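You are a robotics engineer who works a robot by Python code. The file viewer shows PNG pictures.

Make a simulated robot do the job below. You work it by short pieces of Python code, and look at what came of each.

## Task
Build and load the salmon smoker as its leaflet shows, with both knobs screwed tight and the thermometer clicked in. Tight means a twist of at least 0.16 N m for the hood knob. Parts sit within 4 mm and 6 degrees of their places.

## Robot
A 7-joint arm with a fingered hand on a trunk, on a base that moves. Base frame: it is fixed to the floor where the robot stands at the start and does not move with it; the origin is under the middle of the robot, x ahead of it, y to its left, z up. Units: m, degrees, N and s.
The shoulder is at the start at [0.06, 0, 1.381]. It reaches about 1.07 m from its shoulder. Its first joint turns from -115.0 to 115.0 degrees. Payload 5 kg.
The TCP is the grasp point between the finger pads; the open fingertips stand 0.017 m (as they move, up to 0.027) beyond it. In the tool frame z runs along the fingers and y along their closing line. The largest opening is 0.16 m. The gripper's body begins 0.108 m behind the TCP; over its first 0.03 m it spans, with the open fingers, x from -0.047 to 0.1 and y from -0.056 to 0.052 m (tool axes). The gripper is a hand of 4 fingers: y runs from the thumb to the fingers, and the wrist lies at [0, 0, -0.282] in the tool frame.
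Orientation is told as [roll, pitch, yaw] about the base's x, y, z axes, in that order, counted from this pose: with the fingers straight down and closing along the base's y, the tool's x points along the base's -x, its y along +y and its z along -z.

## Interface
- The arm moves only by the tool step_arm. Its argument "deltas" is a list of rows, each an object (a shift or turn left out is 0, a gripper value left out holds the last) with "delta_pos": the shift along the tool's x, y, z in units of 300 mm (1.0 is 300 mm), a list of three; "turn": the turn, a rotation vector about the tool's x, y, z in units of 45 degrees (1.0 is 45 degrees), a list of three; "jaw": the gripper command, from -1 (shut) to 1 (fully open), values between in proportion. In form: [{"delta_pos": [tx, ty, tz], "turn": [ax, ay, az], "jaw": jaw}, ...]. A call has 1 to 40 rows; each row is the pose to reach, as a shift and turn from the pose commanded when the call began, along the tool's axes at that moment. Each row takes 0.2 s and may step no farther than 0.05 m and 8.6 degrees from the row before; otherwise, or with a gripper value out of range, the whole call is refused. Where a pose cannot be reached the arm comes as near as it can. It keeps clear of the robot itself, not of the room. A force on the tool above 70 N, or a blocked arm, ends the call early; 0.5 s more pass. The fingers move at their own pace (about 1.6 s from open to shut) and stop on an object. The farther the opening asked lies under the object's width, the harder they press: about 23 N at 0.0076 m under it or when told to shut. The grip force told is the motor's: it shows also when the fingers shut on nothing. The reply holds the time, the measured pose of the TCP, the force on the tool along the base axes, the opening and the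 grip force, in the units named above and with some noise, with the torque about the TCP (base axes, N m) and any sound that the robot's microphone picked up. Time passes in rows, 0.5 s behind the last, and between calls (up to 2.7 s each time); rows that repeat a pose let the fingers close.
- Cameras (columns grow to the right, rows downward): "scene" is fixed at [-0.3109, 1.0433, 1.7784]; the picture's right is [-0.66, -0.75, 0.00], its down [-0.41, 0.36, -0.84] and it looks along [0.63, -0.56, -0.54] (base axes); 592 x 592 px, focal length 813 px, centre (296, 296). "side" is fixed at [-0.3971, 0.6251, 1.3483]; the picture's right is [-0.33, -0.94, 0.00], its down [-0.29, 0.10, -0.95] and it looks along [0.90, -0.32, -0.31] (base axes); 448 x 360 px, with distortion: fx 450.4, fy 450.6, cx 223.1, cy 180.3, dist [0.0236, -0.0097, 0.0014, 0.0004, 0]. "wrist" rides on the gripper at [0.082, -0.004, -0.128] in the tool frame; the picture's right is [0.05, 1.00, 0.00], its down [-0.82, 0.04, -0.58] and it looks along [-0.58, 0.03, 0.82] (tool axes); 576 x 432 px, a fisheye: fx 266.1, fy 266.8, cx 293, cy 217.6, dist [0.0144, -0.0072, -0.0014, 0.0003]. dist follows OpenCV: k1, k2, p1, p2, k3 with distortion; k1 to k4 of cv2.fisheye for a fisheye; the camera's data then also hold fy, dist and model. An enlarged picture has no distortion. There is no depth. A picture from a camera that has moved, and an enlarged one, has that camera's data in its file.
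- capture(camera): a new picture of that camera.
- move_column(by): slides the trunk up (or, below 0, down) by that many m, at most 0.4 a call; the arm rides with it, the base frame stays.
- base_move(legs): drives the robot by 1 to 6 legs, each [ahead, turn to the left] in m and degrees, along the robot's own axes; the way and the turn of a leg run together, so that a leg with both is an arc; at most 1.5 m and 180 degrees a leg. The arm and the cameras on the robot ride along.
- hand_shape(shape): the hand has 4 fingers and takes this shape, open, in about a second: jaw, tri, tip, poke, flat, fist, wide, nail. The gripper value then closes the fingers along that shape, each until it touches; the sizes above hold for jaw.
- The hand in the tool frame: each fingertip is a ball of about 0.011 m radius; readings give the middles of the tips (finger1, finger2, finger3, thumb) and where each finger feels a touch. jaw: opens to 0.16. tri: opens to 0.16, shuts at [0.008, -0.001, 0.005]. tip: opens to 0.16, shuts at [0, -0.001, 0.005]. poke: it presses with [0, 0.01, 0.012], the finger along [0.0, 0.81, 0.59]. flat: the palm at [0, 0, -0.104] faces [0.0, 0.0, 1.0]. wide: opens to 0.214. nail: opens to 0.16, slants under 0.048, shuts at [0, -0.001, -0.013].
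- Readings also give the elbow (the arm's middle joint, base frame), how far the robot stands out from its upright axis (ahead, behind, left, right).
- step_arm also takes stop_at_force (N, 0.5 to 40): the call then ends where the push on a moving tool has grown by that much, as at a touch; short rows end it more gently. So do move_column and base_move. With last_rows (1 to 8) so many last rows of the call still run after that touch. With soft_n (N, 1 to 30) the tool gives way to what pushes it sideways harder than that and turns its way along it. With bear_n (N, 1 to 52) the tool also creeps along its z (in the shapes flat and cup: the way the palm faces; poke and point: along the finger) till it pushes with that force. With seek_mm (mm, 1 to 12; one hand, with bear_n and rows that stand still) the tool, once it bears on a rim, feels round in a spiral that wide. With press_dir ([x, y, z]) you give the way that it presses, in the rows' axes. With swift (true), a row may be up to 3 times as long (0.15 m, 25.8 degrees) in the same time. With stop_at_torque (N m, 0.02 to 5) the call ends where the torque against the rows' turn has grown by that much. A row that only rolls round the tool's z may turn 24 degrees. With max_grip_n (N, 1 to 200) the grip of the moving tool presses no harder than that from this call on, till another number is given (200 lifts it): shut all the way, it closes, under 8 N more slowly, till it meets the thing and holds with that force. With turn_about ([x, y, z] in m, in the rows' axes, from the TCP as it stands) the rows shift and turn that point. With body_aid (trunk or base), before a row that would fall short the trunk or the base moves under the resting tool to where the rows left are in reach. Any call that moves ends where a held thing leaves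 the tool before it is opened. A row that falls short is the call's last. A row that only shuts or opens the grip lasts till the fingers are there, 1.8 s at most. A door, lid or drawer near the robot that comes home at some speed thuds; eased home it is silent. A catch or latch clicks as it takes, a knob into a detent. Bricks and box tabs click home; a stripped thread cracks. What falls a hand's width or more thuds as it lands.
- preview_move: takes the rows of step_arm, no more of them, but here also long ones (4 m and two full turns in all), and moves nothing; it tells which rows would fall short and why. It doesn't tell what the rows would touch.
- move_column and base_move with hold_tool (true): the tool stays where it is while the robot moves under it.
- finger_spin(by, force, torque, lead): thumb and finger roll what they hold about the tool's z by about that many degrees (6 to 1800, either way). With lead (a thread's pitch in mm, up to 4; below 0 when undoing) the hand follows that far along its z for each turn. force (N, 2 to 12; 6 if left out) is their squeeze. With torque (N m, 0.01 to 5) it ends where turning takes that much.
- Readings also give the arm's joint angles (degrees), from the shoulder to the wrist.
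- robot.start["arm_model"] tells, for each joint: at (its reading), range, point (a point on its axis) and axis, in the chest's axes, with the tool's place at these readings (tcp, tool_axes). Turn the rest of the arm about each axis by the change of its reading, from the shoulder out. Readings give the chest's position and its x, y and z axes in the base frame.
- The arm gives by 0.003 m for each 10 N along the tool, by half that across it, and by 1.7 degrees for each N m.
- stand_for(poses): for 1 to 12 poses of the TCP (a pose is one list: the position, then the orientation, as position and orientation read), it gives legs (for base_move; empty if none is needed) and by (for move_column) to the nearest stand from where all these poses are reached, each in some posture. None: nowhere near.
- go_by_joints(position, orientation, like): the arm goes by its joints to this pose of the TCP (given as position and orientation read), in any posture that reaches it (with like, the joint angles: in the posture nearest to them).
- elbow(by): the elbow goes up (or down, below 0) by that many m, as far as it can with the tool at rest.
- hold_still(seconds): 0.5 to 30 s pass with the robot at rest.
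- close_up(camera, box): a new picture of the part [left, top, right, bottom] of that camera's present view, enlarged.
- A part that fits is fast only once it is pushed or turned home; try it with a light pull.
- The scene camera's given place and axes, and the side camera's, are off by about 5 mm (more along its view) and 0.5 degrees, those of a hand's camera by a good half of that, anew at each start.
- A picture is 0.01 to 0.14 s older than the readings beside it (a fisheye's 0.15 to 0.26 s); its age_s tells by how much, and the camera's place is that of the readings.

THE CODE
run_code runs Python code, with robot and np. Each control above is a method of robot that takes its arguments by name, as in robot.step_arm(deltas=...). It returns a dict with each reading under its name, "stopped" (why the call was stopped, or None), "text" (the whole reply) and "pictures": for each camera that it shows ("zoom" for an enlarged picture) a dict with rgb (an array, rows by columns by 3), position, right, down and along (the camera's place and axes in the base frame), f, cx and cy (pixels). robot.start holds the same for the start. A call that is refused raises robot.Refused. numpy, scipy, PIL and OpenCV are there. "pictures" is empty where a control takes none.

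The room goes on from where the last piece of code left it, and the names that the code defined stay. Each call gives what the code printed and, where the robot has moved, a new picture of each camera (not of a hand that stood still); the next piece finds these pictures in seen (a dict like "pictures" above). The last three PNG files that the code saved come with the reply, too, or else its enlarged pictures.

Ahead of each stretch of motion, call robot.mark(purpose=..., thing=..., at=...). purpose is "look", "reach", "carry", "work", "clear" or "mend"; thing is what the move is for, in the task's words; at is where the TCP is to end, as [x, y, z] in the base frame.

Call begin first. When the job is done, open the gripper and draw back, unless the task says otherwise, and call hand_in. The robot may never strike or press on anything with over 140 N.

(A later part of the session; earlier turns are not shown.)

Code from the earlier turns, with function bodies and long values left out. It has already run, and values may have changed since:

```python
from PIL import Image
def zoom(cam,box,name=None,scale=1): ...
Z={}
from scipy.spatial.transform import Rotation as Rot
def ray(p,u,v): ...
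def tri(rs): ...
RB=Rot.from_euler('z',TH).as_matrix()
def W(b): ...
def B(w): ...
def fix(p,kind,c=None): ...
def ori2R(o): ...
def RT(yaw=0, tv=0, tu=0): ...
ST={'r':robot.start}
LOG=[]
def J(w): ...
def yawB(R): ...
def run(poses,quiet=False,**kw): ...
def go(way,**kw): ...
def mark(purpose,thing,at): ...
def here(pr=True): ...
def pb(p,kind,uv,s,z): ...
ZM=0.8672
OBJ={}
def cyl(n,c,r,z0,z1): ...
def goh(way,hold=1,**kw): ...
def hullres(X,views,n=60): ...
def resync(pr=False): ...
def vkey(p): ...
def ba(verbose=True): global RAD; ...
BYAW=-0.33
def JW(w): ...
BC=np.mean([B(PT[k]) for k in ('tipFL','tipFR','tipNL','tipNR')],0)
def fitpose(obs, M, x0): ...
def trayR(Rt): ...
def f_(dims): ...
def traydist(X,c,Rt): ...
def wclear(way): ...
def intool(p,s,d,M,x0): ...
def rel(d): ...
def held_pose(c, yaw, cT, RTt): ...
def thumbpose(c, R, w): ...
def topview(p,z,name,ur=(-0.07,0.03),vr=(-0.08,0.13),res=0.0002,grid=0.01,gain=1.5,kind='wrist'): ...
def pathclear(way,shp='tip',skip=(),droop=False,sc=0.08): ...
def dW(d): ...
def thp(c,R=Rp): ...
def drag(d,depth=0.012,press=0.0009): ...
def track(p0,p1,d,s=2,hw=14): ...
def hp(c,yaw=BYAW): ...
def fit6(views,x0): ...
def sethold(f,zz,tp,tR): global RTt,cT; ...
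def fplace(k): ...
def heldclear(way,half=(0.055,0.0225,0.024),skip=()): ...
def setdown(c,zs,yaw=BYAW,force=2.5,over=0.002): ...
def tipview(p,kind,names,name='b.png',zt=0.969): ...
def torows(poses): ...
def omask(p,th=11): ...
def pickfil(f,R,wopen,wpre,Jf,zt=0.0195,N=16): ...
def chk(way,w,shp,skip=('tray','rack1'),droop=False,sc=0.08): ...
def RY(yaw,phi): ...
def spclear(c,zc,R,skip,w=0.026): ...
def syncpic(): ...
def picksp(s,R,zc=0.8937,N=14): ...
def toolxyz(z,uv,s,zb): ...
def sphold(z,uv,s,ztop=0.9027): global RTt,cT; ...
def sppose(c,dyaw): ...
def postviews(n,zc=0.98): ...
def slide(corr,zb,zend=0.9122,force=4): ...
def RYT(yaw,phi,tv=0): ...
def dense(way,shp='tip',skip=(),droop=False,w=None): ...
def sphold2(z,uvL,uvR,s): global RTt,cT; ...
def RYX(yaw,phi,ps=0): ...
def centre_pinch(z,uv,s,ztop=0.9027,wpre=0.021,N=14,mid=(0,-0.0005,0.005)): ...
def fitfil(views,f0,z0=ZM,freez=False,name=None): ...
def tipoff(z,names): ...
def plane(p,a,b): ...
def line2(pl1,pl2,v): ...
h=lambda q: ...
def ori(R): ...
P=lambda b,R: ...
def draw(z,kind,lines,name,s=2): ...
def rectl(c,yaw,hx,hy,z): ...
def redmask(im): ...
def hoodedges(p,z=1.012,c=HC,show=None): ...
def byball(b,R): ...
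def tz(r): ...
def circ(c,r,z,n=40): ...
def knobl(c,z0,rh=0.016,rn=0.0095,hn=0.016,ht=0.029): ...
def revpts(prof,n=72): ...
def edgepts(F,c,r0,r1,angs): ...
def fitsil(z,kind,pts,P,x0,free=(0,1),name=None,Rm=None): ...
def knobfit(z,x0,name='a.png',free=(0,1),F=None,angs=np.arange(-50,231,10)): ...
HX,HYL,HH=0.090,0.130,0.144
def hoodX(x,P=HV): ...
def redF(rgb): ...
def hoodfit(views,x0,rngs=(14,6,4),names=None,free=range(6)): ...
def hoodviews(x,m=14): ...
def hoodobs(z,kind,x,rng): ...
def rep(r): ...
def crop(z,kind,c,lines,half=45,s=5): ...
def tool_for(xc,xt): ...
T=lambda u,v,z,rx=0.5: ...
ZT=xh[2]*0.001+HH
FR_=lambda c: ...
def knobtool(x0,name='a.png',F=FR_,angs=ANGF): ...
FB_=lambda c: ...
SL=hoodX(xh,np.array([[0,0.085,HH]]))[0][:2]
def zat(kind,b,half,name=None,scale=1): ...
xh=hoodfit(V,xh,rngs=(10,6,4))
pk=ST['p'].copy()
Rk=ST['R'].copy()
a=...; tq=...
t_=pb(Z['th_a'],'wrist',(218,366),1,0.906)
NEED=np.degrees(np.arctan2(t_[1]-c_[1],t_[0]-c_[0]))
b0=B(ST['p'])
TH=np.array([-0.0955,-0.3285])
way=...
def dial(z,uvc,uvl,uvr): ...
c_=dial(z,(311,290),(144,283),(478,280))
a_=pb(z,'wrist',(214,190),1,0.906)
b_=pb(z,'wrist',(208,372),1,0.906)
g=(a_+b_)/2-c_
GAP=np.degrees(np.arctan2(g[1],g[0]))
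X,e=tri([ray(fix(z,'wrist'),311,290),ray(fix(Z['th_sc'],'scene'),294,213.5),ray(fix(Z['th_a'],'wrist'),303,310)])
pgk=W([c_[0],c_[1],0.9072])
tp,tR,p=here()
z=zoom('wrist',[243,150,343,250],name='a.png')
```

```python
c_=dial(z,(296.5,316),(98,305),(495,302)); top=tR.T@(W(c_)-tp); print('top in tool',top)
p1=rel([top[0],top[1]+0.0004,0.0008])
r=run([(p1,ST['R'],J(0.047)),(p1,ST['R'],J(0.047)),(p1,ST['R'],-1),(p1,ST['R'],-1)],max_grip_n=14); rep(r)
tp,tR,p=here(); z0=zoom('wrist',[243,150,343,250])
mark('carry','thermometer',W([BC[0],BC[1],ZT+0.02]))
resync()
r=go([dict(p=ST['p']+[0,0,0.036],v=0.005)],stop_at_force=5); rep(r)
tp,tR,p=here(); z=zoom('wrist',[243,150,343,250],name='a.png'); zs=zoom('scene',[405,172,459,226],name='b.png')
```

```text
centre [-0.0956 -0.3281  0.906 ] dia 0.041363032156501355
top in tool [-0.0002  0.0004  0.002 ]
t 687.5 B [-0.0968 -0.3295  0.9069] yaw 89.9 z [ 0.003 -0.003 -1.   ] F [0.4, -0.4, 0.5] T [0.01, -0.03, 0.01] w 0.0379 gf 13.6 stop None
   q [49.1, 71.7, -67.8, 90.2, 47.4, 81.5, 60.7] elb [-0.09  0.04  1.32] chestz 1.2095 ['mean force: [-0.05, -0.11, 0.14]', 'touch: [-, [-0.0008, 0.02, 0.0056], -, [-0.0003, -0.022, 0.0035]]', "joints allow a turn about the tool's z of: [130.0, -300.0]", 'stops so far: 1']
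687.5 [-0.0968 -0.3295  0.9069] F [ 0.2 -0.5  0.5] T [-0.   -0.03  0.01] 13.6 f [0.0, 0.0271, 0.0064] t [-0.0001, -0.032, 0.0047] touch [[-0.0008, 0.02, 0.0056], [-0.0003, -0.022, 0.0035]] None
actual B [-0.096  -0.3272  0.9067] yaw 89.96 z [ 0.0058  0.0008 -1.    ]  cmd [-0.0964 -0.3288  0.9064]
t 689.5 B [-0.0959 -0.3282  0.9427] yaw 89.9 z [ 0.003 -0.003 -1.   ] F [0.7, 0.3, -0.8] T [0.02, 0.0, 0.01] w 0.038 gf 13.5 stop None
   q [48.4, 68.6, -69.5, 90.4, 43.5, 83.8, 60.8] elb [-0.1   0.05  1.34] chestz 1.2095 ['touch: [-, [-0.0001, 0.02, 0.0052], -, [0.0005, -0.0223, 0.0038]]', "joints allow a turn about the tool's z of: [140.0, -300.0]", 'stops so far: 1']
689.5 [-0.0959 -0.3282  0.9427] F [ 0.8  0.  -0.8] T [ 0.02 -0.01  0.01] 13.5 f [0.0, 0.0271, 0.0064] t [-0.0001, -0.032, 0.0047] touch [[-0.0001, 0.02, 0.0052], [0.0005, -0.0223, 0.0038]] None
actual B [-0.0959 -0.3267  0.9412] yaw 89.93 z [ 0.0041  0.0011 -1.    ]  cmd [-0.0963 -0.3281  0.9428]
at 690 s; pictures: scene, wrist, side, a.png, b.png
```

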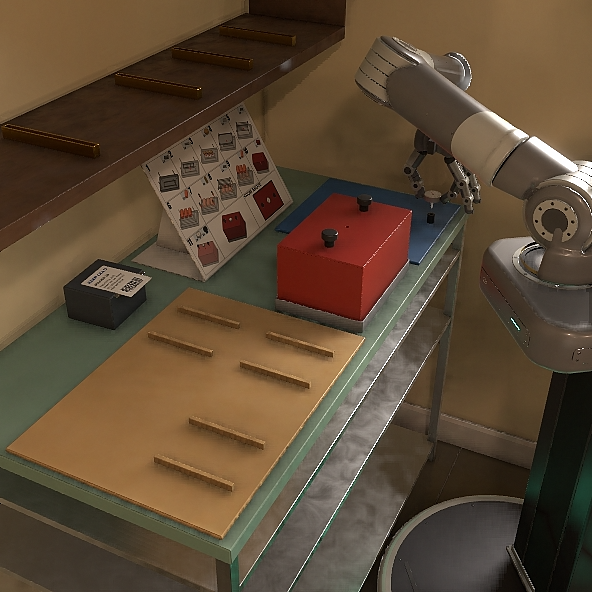

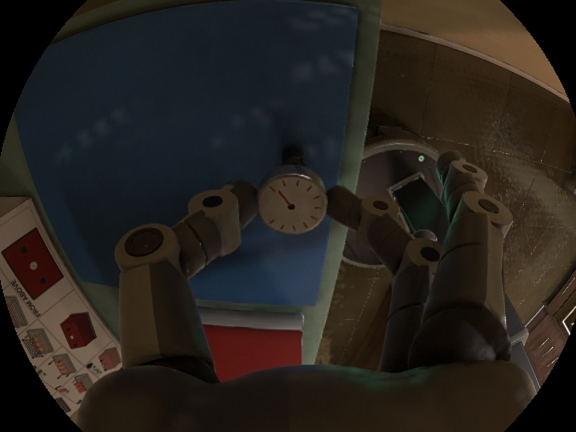

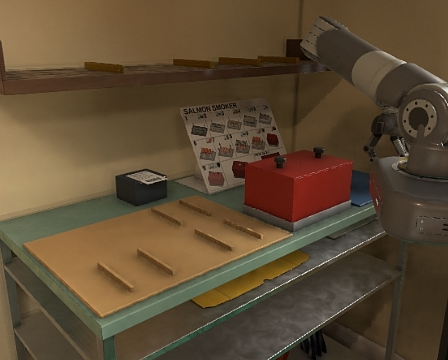

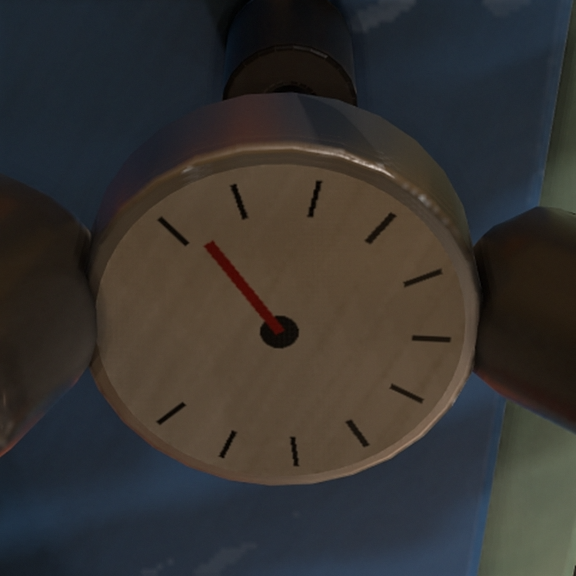

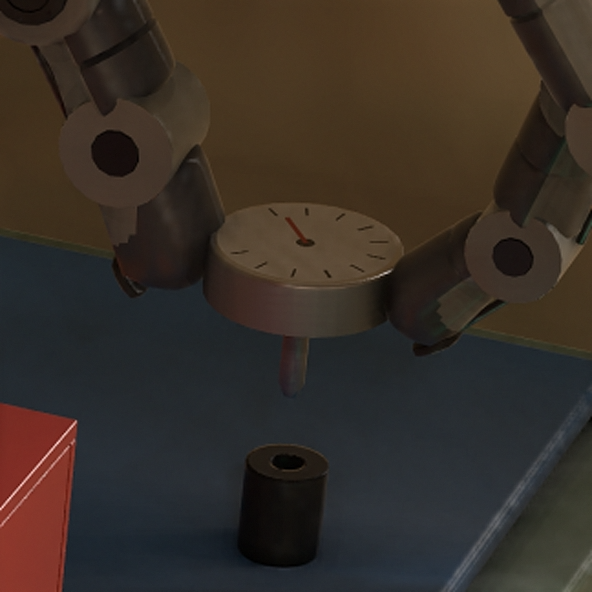

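```python
V=hoodviews(xh,16); xh=hoodfit(V,xh,rngs=(8,4))
HL=hoodX(xh,np.array([[0,0,HH]]))[0][:2]; print(HL)
top=toolxyz(z,(279.5,331.5),1,B(tp)[2]-0.0007); print('top in tool',top)
del OBJ['th']; cyl('stand',TH,0.009,ZM,0.89)
cT=top+[0,0,0.036]; RTt=RT(-90).T@RB
resync(); b0=B(ST['p'])
way=[dict(p=W([b0[0],b0[1]+0.02,1.04]),R=RT(-250),b=0.06),dict(p=W([-0.06,-0.17,1.10]),R=RT(-180),b=0.07),dict(p=W([HL[0],HL[1]-0.01,1.095]),R=RT(-92),b=0.025),dict(**hp([*HL,ZT+0.006],0),v=0.012)]
print(dense(way,'tip',w=0.04,droop=True)); heldclear(way,half=(0.004,0.004,0.03))
mark('carry','thermometer',hp([*HL,ZT-0.019],0)['p'])
r=goh(way,1); rep(r)
tp,tR,p=here()
zs=zat('scene',[*HL,ZT+0.018],24,'b.png'); zi=zat('side',[*HL,ZT+0.018],28,'c.png',2); z=zoom('wrist',[243,150,343,250],name='a.png')
```

```text
hood mm/deg [-23.31  28.03 863.47   0.13   0.11  -0.99] n [108, 58] med 0.19
[-0.023   0.0277]
top in tool [-0.0014 -0.0013  0.0007]
[('hood', 26.1), ('kR', 44.2), ('stand', 49.1)]
held clearance [('hood', np.float64(6.0)), ('stand', np.float64(21.4)), ('kR', np.float64(23.7)), ('f2M', np.float64(34.8))]
t 695.5 B [-0.0221  0.0294  1.0486] yaw -90.1 z [-0.005  0.002 -1.   ] F [0.0, 0.4, 0.3] T [-0.04, -0.01, 0.01] w 0.0375 gf 13.4 stop None
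   q [16.7, 19.4, -42.2, 118.7, 2.4, 56.3, -48.0] elb [-0.29  0.19  1.57] chestz 1.2093 ['touch: [-, [-0.0011, 0.0191, 0.0062], -, [0.0001, -0.0222, 0.0042]]', "joints allow a turn about the tool's z of: [320.0, -140.0]", 'stops so far: 1']
695.5 [-0.0221  0.0294  1.0486] F [0.2 0.4 0.3] T [-0.04  0.01  0.01] 13.4 f [0.0, 0.0271, 0.0064] t [-0.0001, -0.032, 0.0047] touch [[-0.0011, 0.0191, 0.0062], [0.0001, -0.0222, 0.0042]] None
actual B [-0.0216  0.0302  1.0487] yaw -90.00 z [-0.0043  0.0011 -1.    ]  cmd [-0.0217  0.0291  1.0503]
at 696 s; pictures: scene, wrist, side, b.png, c.png, a.png
```

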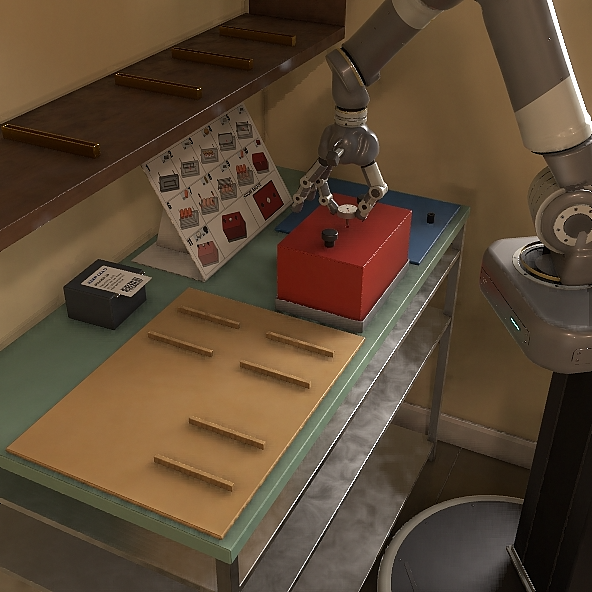

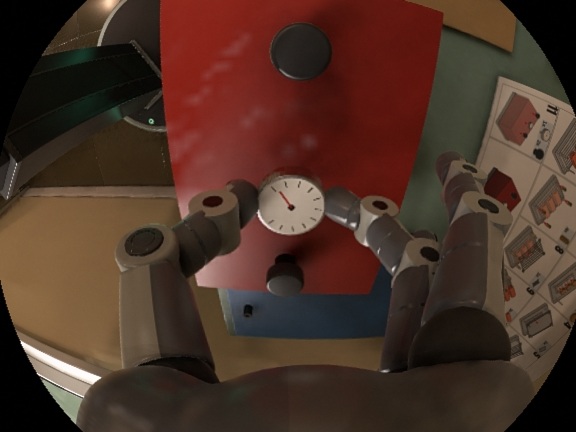

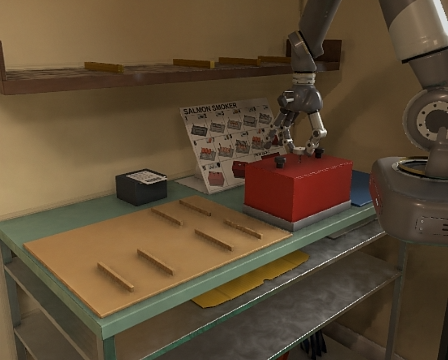

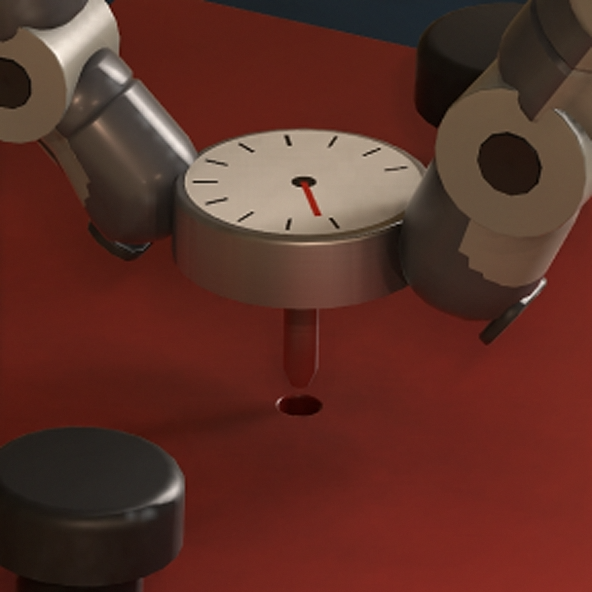

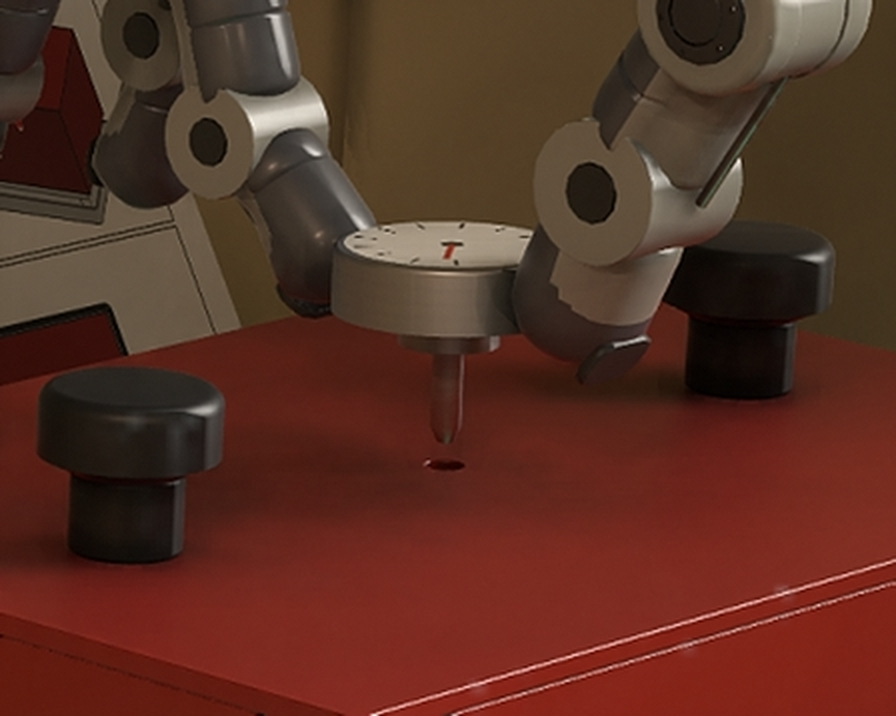

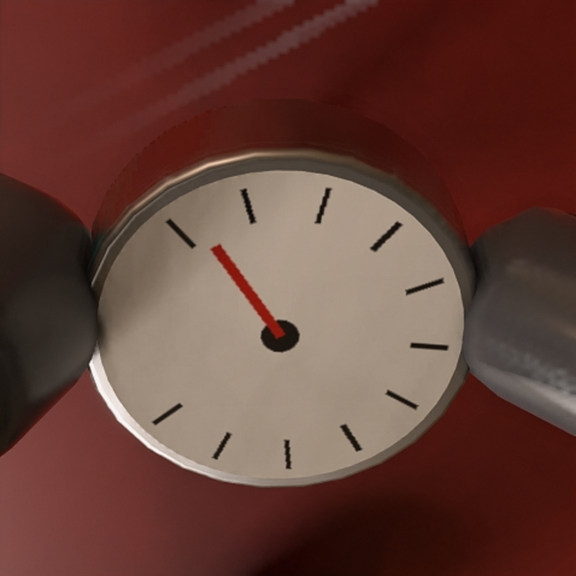

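```python
resync()
mark('work','thermometer',ST['p']+[0,0,-0.023])
r=go([dict(p=ST['p']+dW([0.0002,0.0001,-0.008]),v=0.003,b=0.001),dict(p=ST['p']+dW([0.0002,0.0001,-0.025]),v=0.003)],stop_at_force=4); rep(r); print(r['text'])
zs=zat('scene',[*HL,ZT+0.018],24,'b.png'); zi=zat('side',[*HL,ZT+0.018],28,'c.png',2)
```

```text
t 697.7 B [-0.0223  0.0279  1.0324] yaw -90.1 z [-0.003  0.002 -1.   ] F [0.2, -0.2, -2.2] T [0.01, 0.0, 0.04] w 0.0376 gf 13.9 stop stopped in row 8: the force on the tool changed by as much as was asked; the commanded pose now lies on the row's line, as far along as the tool got
   q [17.9, 21.1, -41.0, 119.5, 5.0, 53.7, -48.8] elb [-0.28  0.19  1.56] chestz 1.2092 ['touch: [-, [-0.0021, 0.0201, 0.0057], -, [-0.0001, -0.0213, 0.0037]]', "joints allow a turn about the tool's z of: [320.0, -140.0]", 'stops so far: 1', "stopped in row 8: the force on the tool changed by as much as was asked; the commanded pose now lies on the row's line, as far along as the tool got"]
697.7 [-0.0223  0.0279  1.0324] F [ 0.1 -0.3 -2.2] T [ 0.01 -0.    0.04] 13.9 f [0.0, 0.0271, 0.0064] t [-0.0001, -0.032, 0.0047] touch [[-0.0021, 0.0201, 0.0057], [-0.0001, -0.0213, 0.0037]] stopped in row 8: the force on the tool changed by as much as was asked; the commanded pose now lies on the row's line, as far along as the tool got
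clock: 697.7
position: [0.7004, 0.0007, 1.0324]
orientation: [-0.2, 0.1, -67.5]
contact_force: [0.2, -0.2, -2.2]
ft_torque: [0.01, 0.0, 0.04]
grip_width: 0.0376
gripper_force: 13.9
shape: tip
fingertips: [[0.0294, 0.0952, 0.0048], [0.0, 0.0271, 0.0064], [-0.0301, 0.0952, 0.0041], [-0.0001, -0.032, 0.0047]]
touch: [-, [-0.0021, 0.0201, 0.0057], -, [-0.0001, -0.0213, 0.0037]]
joint angles: [17.9, 21.1, -41.0, 119.5, 5.0, 53.7, -48.8]
elbow: [0.3983, 0.0534, 1.5595]
joints allow a turn about the tool's z of: [320.0, -140.0]
trunk travel left (down, up): [-0.819, 0.171]
robot x, y, heading: [0.223, -0.0899, 58.6]
stands out: [0.437, 0.302, 0.345, 0.458]
chest position: [0.2219, -0.0876, 1.2092]
chest axes: [[0.5215, 0.8532, -0.0001], [-0.8532, 0.5215, 0.0001], [0.0002, 0.0001, 1.0]]
stops so far: 1
stopped in row 8: the force on the tool changed by as much as was asked; the commanded pose now lies on the row's line, as far along as the tool got
at 698 s; pictures: scene, wrist, side, b.png, c.png
```

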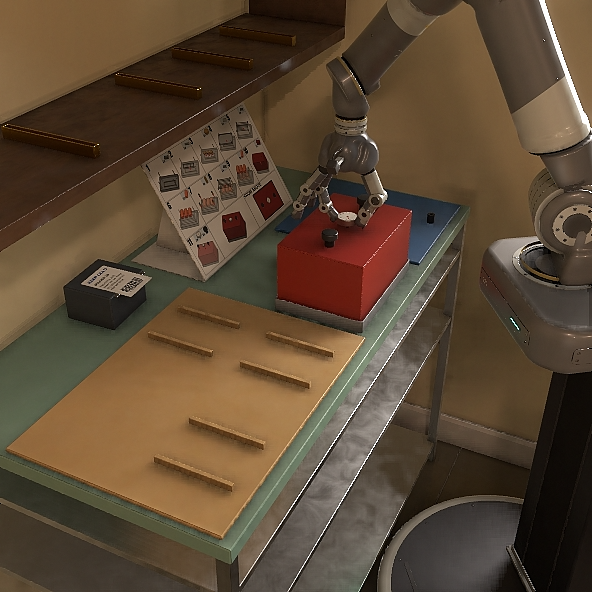

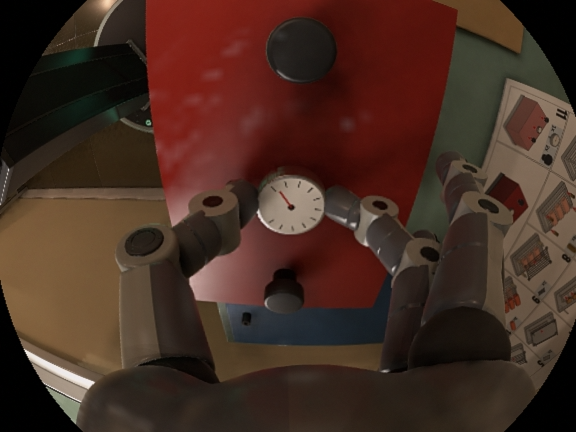

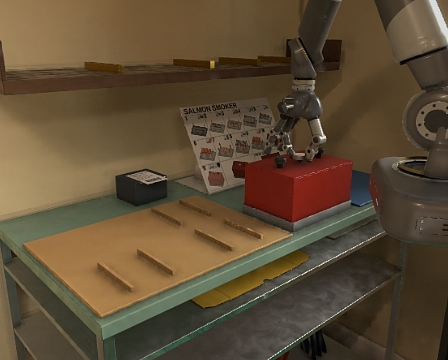

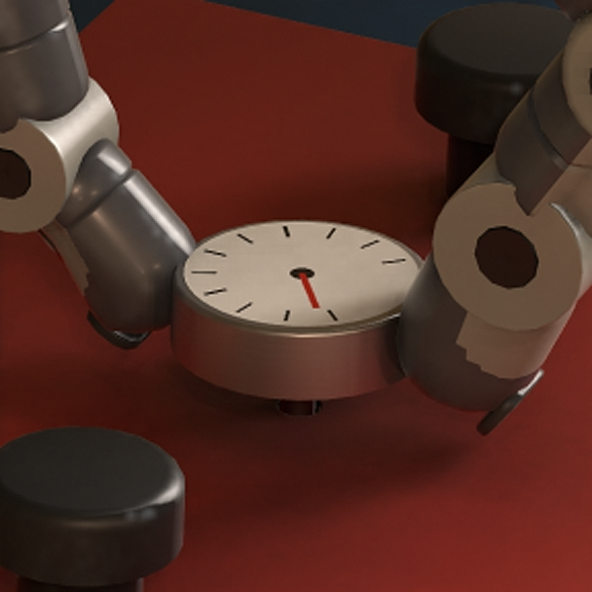

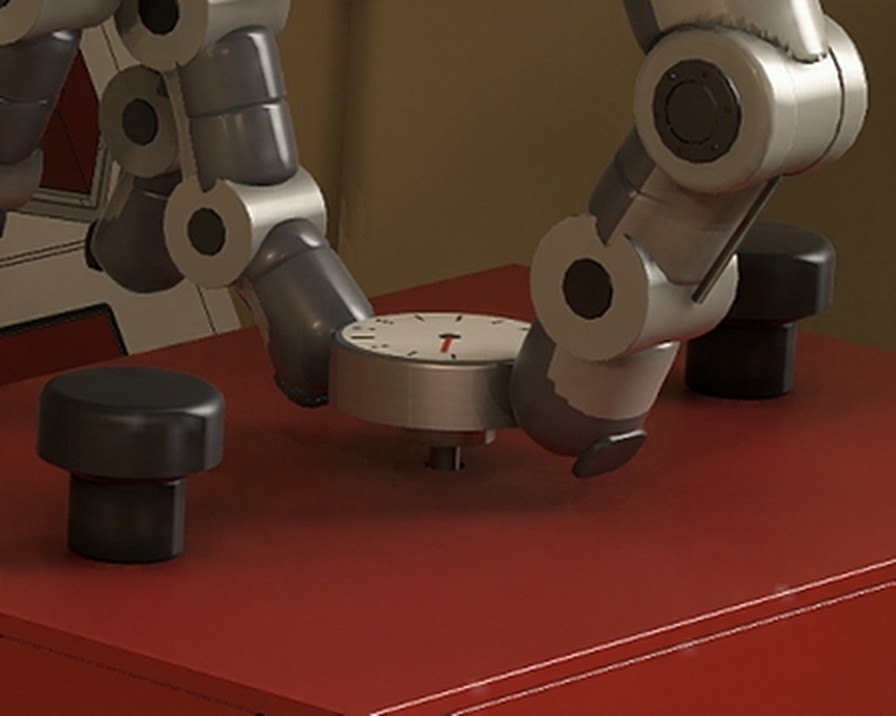

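```python
pk=ST['p'].copy()
r=run([(pk,ST['R'],-1)]+[(pk+[0,0,-0.0012*i],ST['R'],-1) for i in range(1,8)],stop_at_force=16,max_grip_n=200); rep(r); print(r['text'])
zs=zat('scene',[*HL,ZT+0.018],24,'b.png'); zi=zat('side',[*HL,ZT+0.018],28,'c.png',2)
```

```text
t 699.6 B [-0.0212  0.0287  1.027 ] yaw -90.1 z [-0.003  0.002 -1.   ] F [-0.4, -0.1, 7.2] T [-0.02, 0.01, -0.01] w 0.0374 gf 22.7 stop None
   q [18.3, 21.7, -40.6, 119.7, 5.9, 53.0, -49.0] elb [-0.28  0.19  1.56] chestz 1.2092 ['touch: [-, [-0.0004, 0.0184, 0.0046], -, [-0.0001, -0.0228, 0.004]]', "joints allow a turn about the tool's z of: [320.0, -140.0]", 'heard: snap', 'stops so far: 1']
699.6 [-0.0212  0.0287  1.027 ] F [-0.4  0.1  7.2] T [-0.01  0.02 -0.01] 22.7 f [0.0005, 0.0265, 0.0055] t [-0.0003, -0.0316, 0.0043] touch [[-0.0004, 0.0184, 0.0046], [-0.0001, -0.0228, 0.004]] None
clock: 699.6
position: [0.7011, 0.0018, 1.027]
orientation: [-0.2, 0.1, -67.5]
contact_force: [-0.4, -0.1, 7.2]
ft_torque: [-0.02, 0.01, -0.01]
grip_width: 0.0374
gripper_force: 22.7
shape: tip
fingertips: [[0.0304, 0.0935, 0.0055], [0.0005, 0.0265, 0.0055], [-0.0301, 0.0952, 0.0041], [-0.0003, -0.0316, 0.0043]]
touch: [-, [-0.0004, 0.0184, 0.0046], -, [-0.0001, -0.0228, 0.004]]
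joint angles: [18.3, 21.7, -40.6, 119.7, 5.9, 53.0, -49.0]
elbow: [0.4006, 0.0538, 1.5579]
joints allow a turn about the tool's z of: [320.0, -140.0]
trunk travel left (down, up): [-0.819, 0.171]
robot x, y, heading: [0.223, -0.0899, 58.6]
stands out: [0.436, 0.302, 0.345, 0.458]
chest position: [0.2215, -0.0877, 1.2092]
chest axes: [[0.5215, 0.8533, 0.0001], [-0.8533, 0.5215, -0.0002], [-0.0002, 0.0, 1.0]]
heard: snap
stops so far: 1
at 700 s; pictures: scene, wrist, side, b.png, c.png
```

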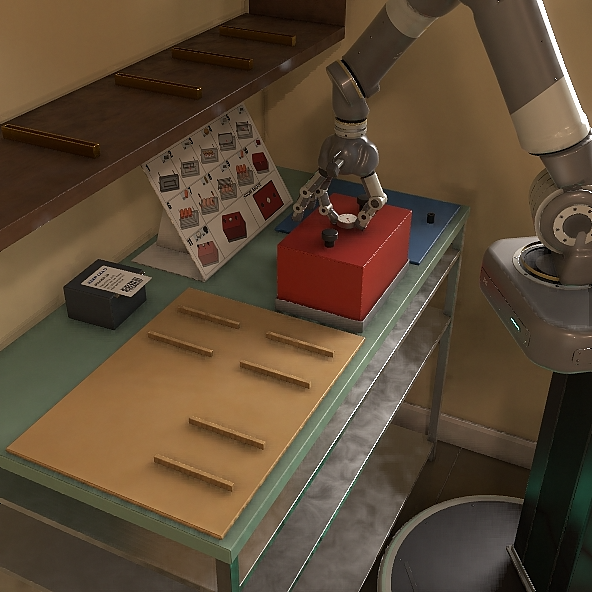

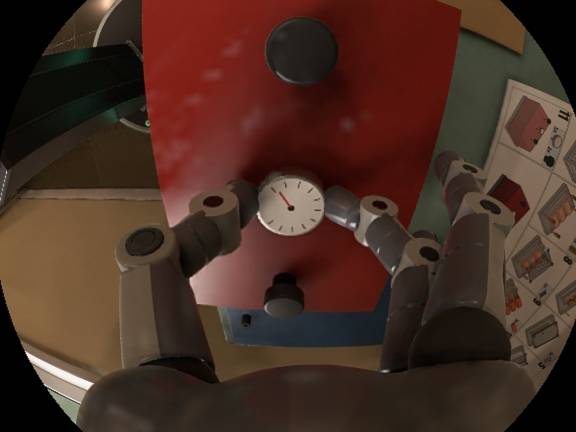

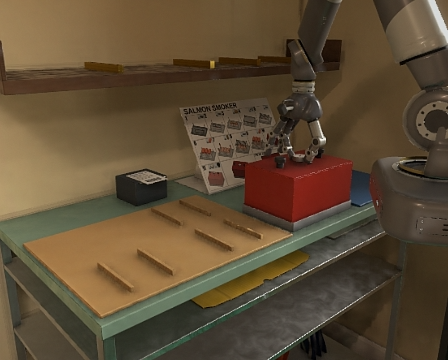

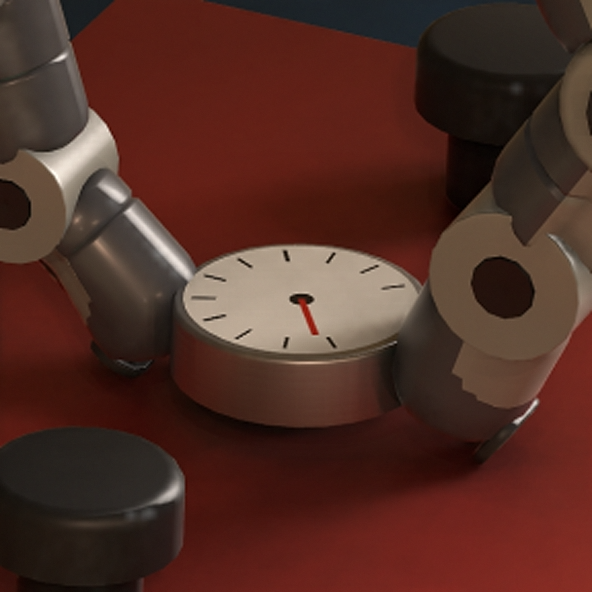

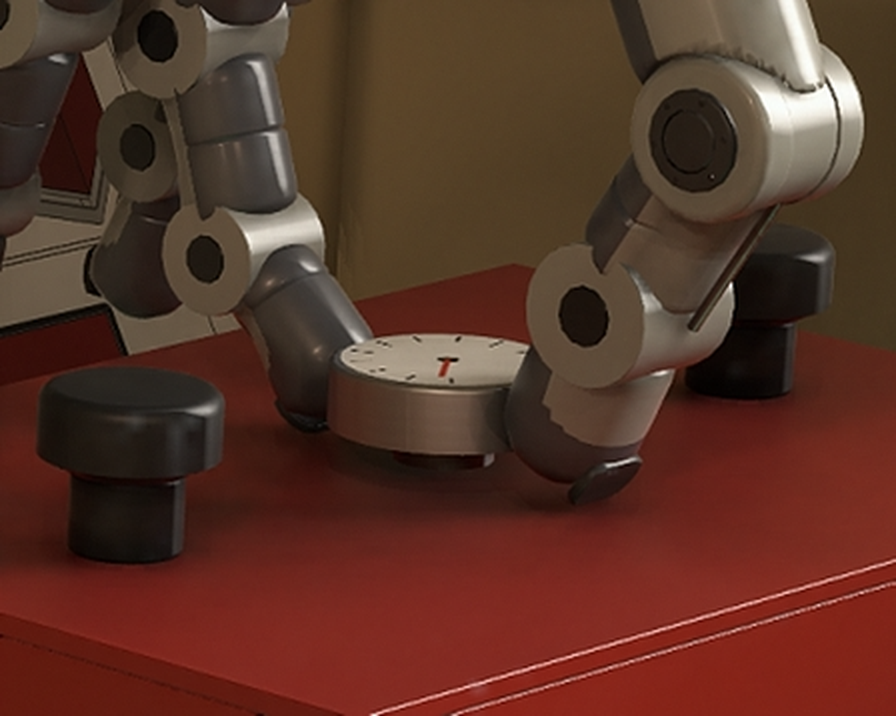

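```python
print([(r_['clock'],[l for l in r_['text'].split('\n') if l.startswith('heard')]) for r_ in LOG if 'heard' in r_['text']])
za=zat('side',[*HL,ZT+0.008],20)
pk=ST['p'].copy()
for dz in (0.003,0.0045):
    r=run([(pk+[0,0,dz],ST['R'],-1)]*3,quiet=True); rep(r); print(r.get('mean force'),[l for l in r['text'].split('\n') if l.startswith('heard')])
    if r['contact_force'][2]<-2.5: break
zb=zat('side',[*HL,ZT+0.008],20)
Image.fromarray(np.clip(np.hstack([za['rgb'],zb['rgb']])*1.5,0,255).astype(np.uint8)).resize((1792,716),Image.LANCZOS).save('c.png')
```

```text
[(699.6, ['heard: snap'])]
700.3 [-0.0212  0.0287  1.0274] F [ 0.1 -0.1  0.3] T [ 0.01 -0.05  0.02] 22.7 f [0.0005, 0.0265, 0.0055] t [-0.0003, -0.0316, 0.0043] touch [[-0.0012, 0.0194, 0.0044], [0.0, -0.0224, 0.0046]] None
[-0.05, -0.24, 0.8] []
701.0 [-0.0215  0.0291  1.0275] F [ 0.2 -0.7 -2.4] T [-0.02 -0.05  0.  ] 22.9 f [0.0005, 0.0265, 0.0055] t [-0.0001, -0.0322, 0.0043] touch [[-0.0008, 0.0185, 0.0059], [0.0009, -0.0226, 0.004]] None
[0.5, -0.14, -1.88] []
at 701 s; pictures: scene, wrist, side, c.png
```

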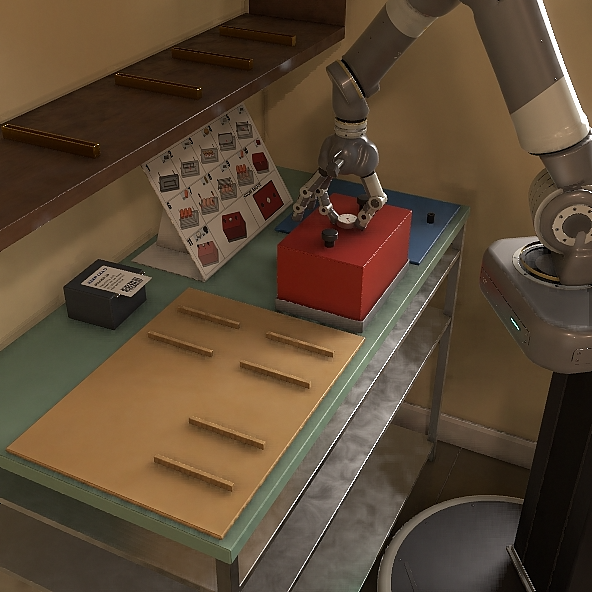

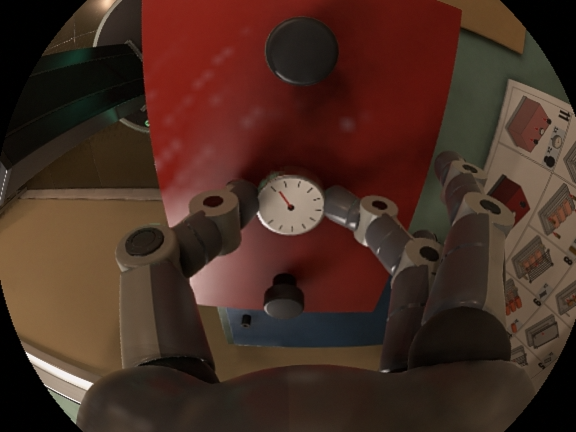

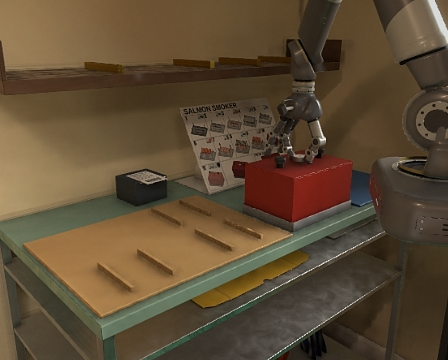

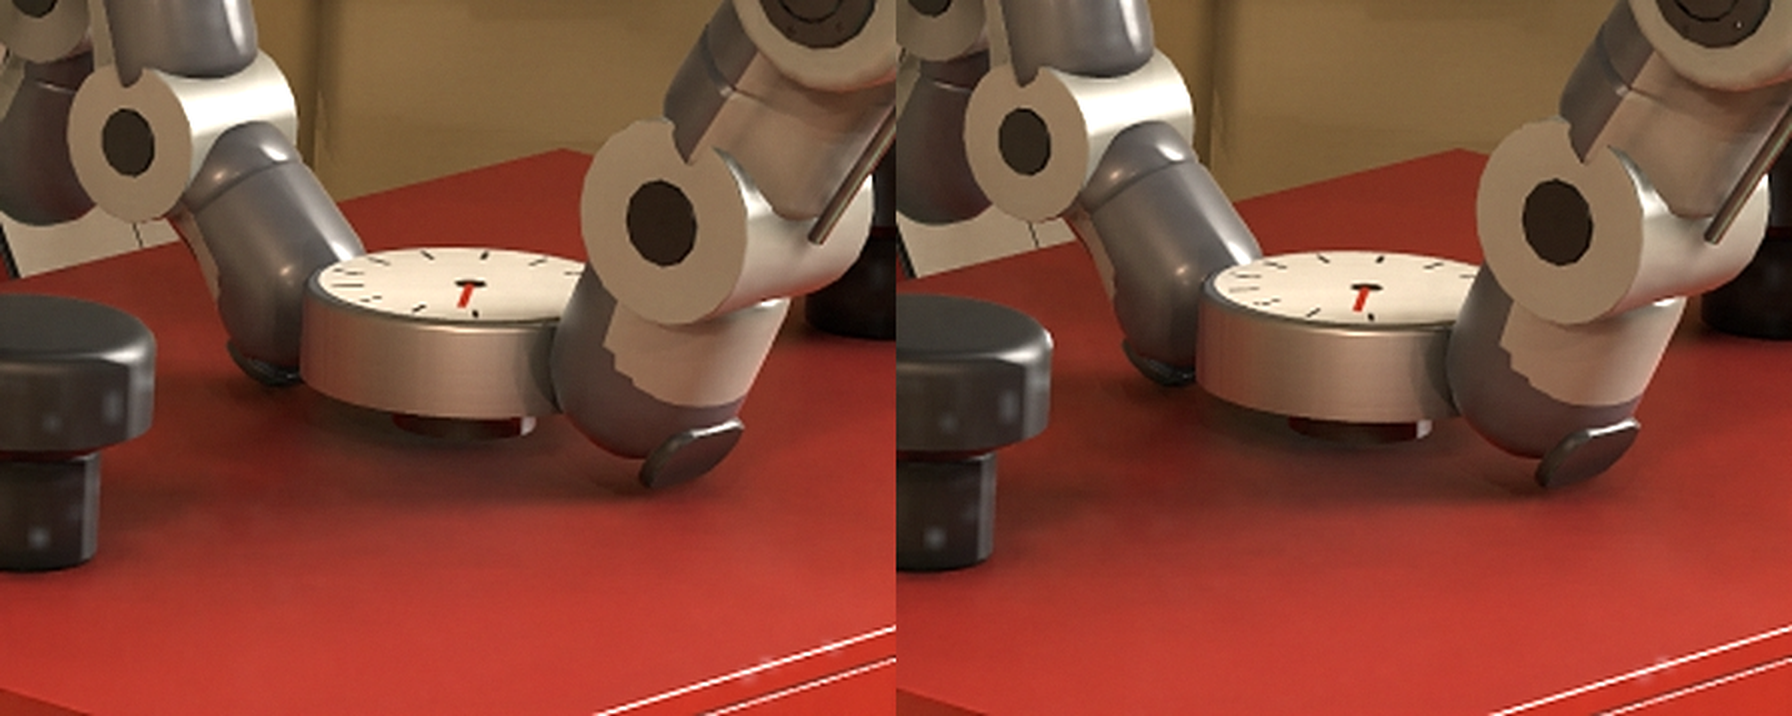

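```python
r=run([(pk+[0,0,0.0058],ST['R'],-1)]*3,quiet=True); rep(r); print(r.get('mean force'),[l for l in r['text'].split('\n') if l.startswith('heard')])
zc=zat('side',[*HL,ZT+0.008],20)
held=r['contact_force'][2]<-2.8 and B(np.array(r['position']))[2]<1.0295 and 'heard' not in r['text']
print('held',held)
if held:
    mark('clear','thermometer',pk+[0,0,0.04])
    r=run([(pk+[0,0,0.004],ST['R'],-1),(pk+[0,0,0.004],ST['R'],J(0.062))]); rep(r)
zd=zat('side',[*HL,ZT+0.008],20)
Image.fromarray(np.clip(np.hstack([zc['rgb'],zd['rgb']])*1.5,0,255).astype(np.uint8)).resize((1792,716),Image.LANCZOS).save('c.png')
V=hoodviews(xh,16); xh=hoodfit(V,xh,rngs=(8,4))
```

```text
701.7 [-0.0213  0.029   1.0278] F [-0.4 -0.3 -5.8] T [ 0.01 -0.    0.01] 23.2 f [0.0005, 0.0265, 0.0055] t [-0.0001, -0.0322, 0.0043] touch [[-0.0015, 0.0188, 0.0059], [0.0001, -0.022, 0.0039]] None
[-0.66, 0.08, -5.28] []
held True
t 703.4 B [-0.0201  0.029   1.028 ] yaw -90.1 z [-0.003  0.002 -1.   ] F [-0.2, 0.3, -0.1] T [-0.01, 0.0, 0.03] w 0.0617 gf 0.1 stop None
   q [18.3, 21.5, -40.7, 119.6, 5.6, 53.2, -48.9] elb [-0.28  0.19  1.56] chestz 1.2098 ["joints allow a turn about the tool's z of: [320.0, -140.0]", 'stops so far: 1']
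703.4 [-0.0201  0.029   1.028 ] F [-0.1  0.4 -0.1] T [-0.01  0.    0.03] 0.1 f [-0.0004, 0.0416, 0.0059] t [0.0007, -0.0437, 0.0033] touch [None, None] None
hood mm/deg [-22.93  27.85 863.26   0.02  -0.07  -0.95] n [95, 52] med 0.14
at 703 s; pictures: scene, wrist, side, c.png
```

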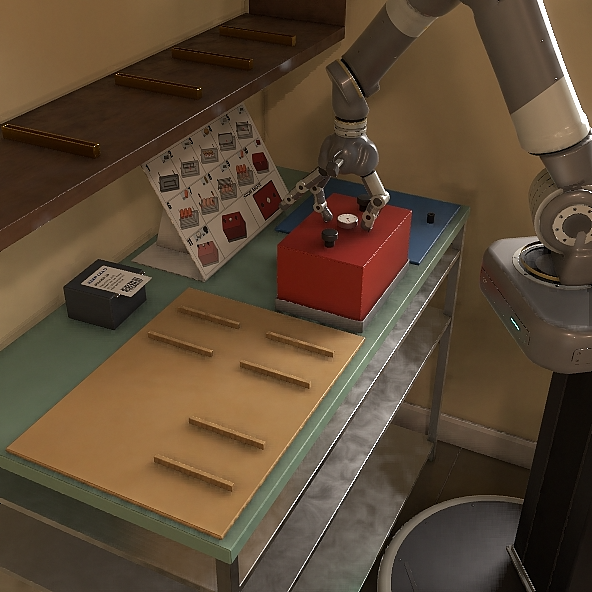

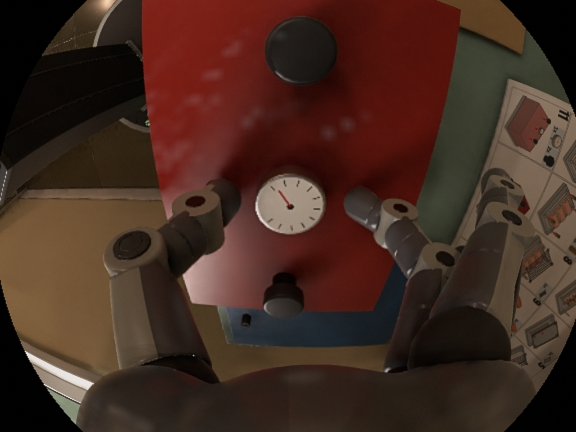

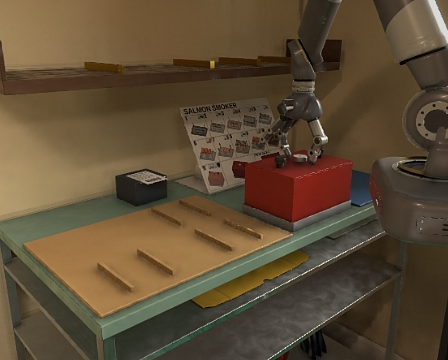

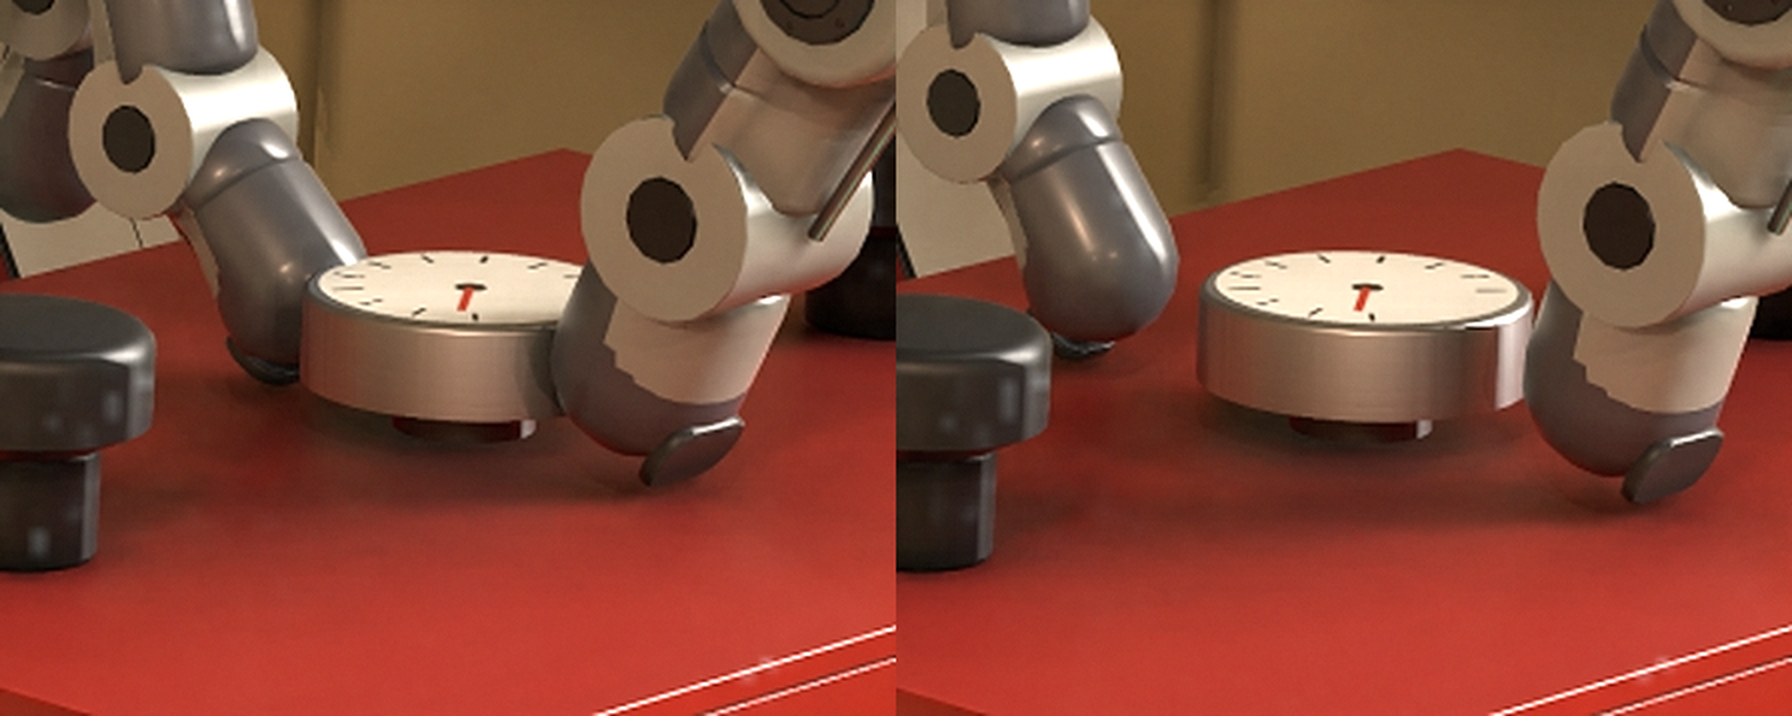

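```python
b0=B(ST['p']); pe=W([-0.13,-0.10,1.16])
mark('clear','thermometer',pe)
r=go([dict(p=W(b0+[0,0,0.07]),jaw=J(0.11),b=0.025),dict(p=pe,jaw=1.0)])
V=hoodviews(xh,22); xh=hoodfit(V,xh,rngs=(8,4))
lines=[(rectl(BC[:2],BYAW,0.094,0.133,0.8875),(0,255,0))]
draw(V[0][0],'scene',lines,'a.png'); draw(V[1][0],'side',lines,'b.png')
s0=robot.start['pictures']['scene']['rgb']; s1=robot.capture(camera='scene')['pictures']['scene']['rgb']
Image.fromarray(np.hstack([s0,s1])).save('c.png')
```

```text
t 705.5 B [-0.1278 -0.0999  1.1592] yaw -90.0 z [-0.003  0.002 -1.   ] F [1.0, 0.1, 0.0] T [0.01, -0.01, 0.0] w 0.1571 gf 0.1 stop None
   q [24.8, 3.1, -52.2, 116.7, -17.4, 72.4, -62.4] elb [-0.4   0.14  1.59] chestz 1.2097 ["joints allow a turn about the tool's z of: [350.0, -110.0]", 'stops so far: 1']
hood mm/deg [-23.13  28.14 863.33   0.04  -0.02  -0.93] n [101, 53] med 0.18
at 705 s; pictures: scene, wrist, side, a.png, b.png, c.png
```

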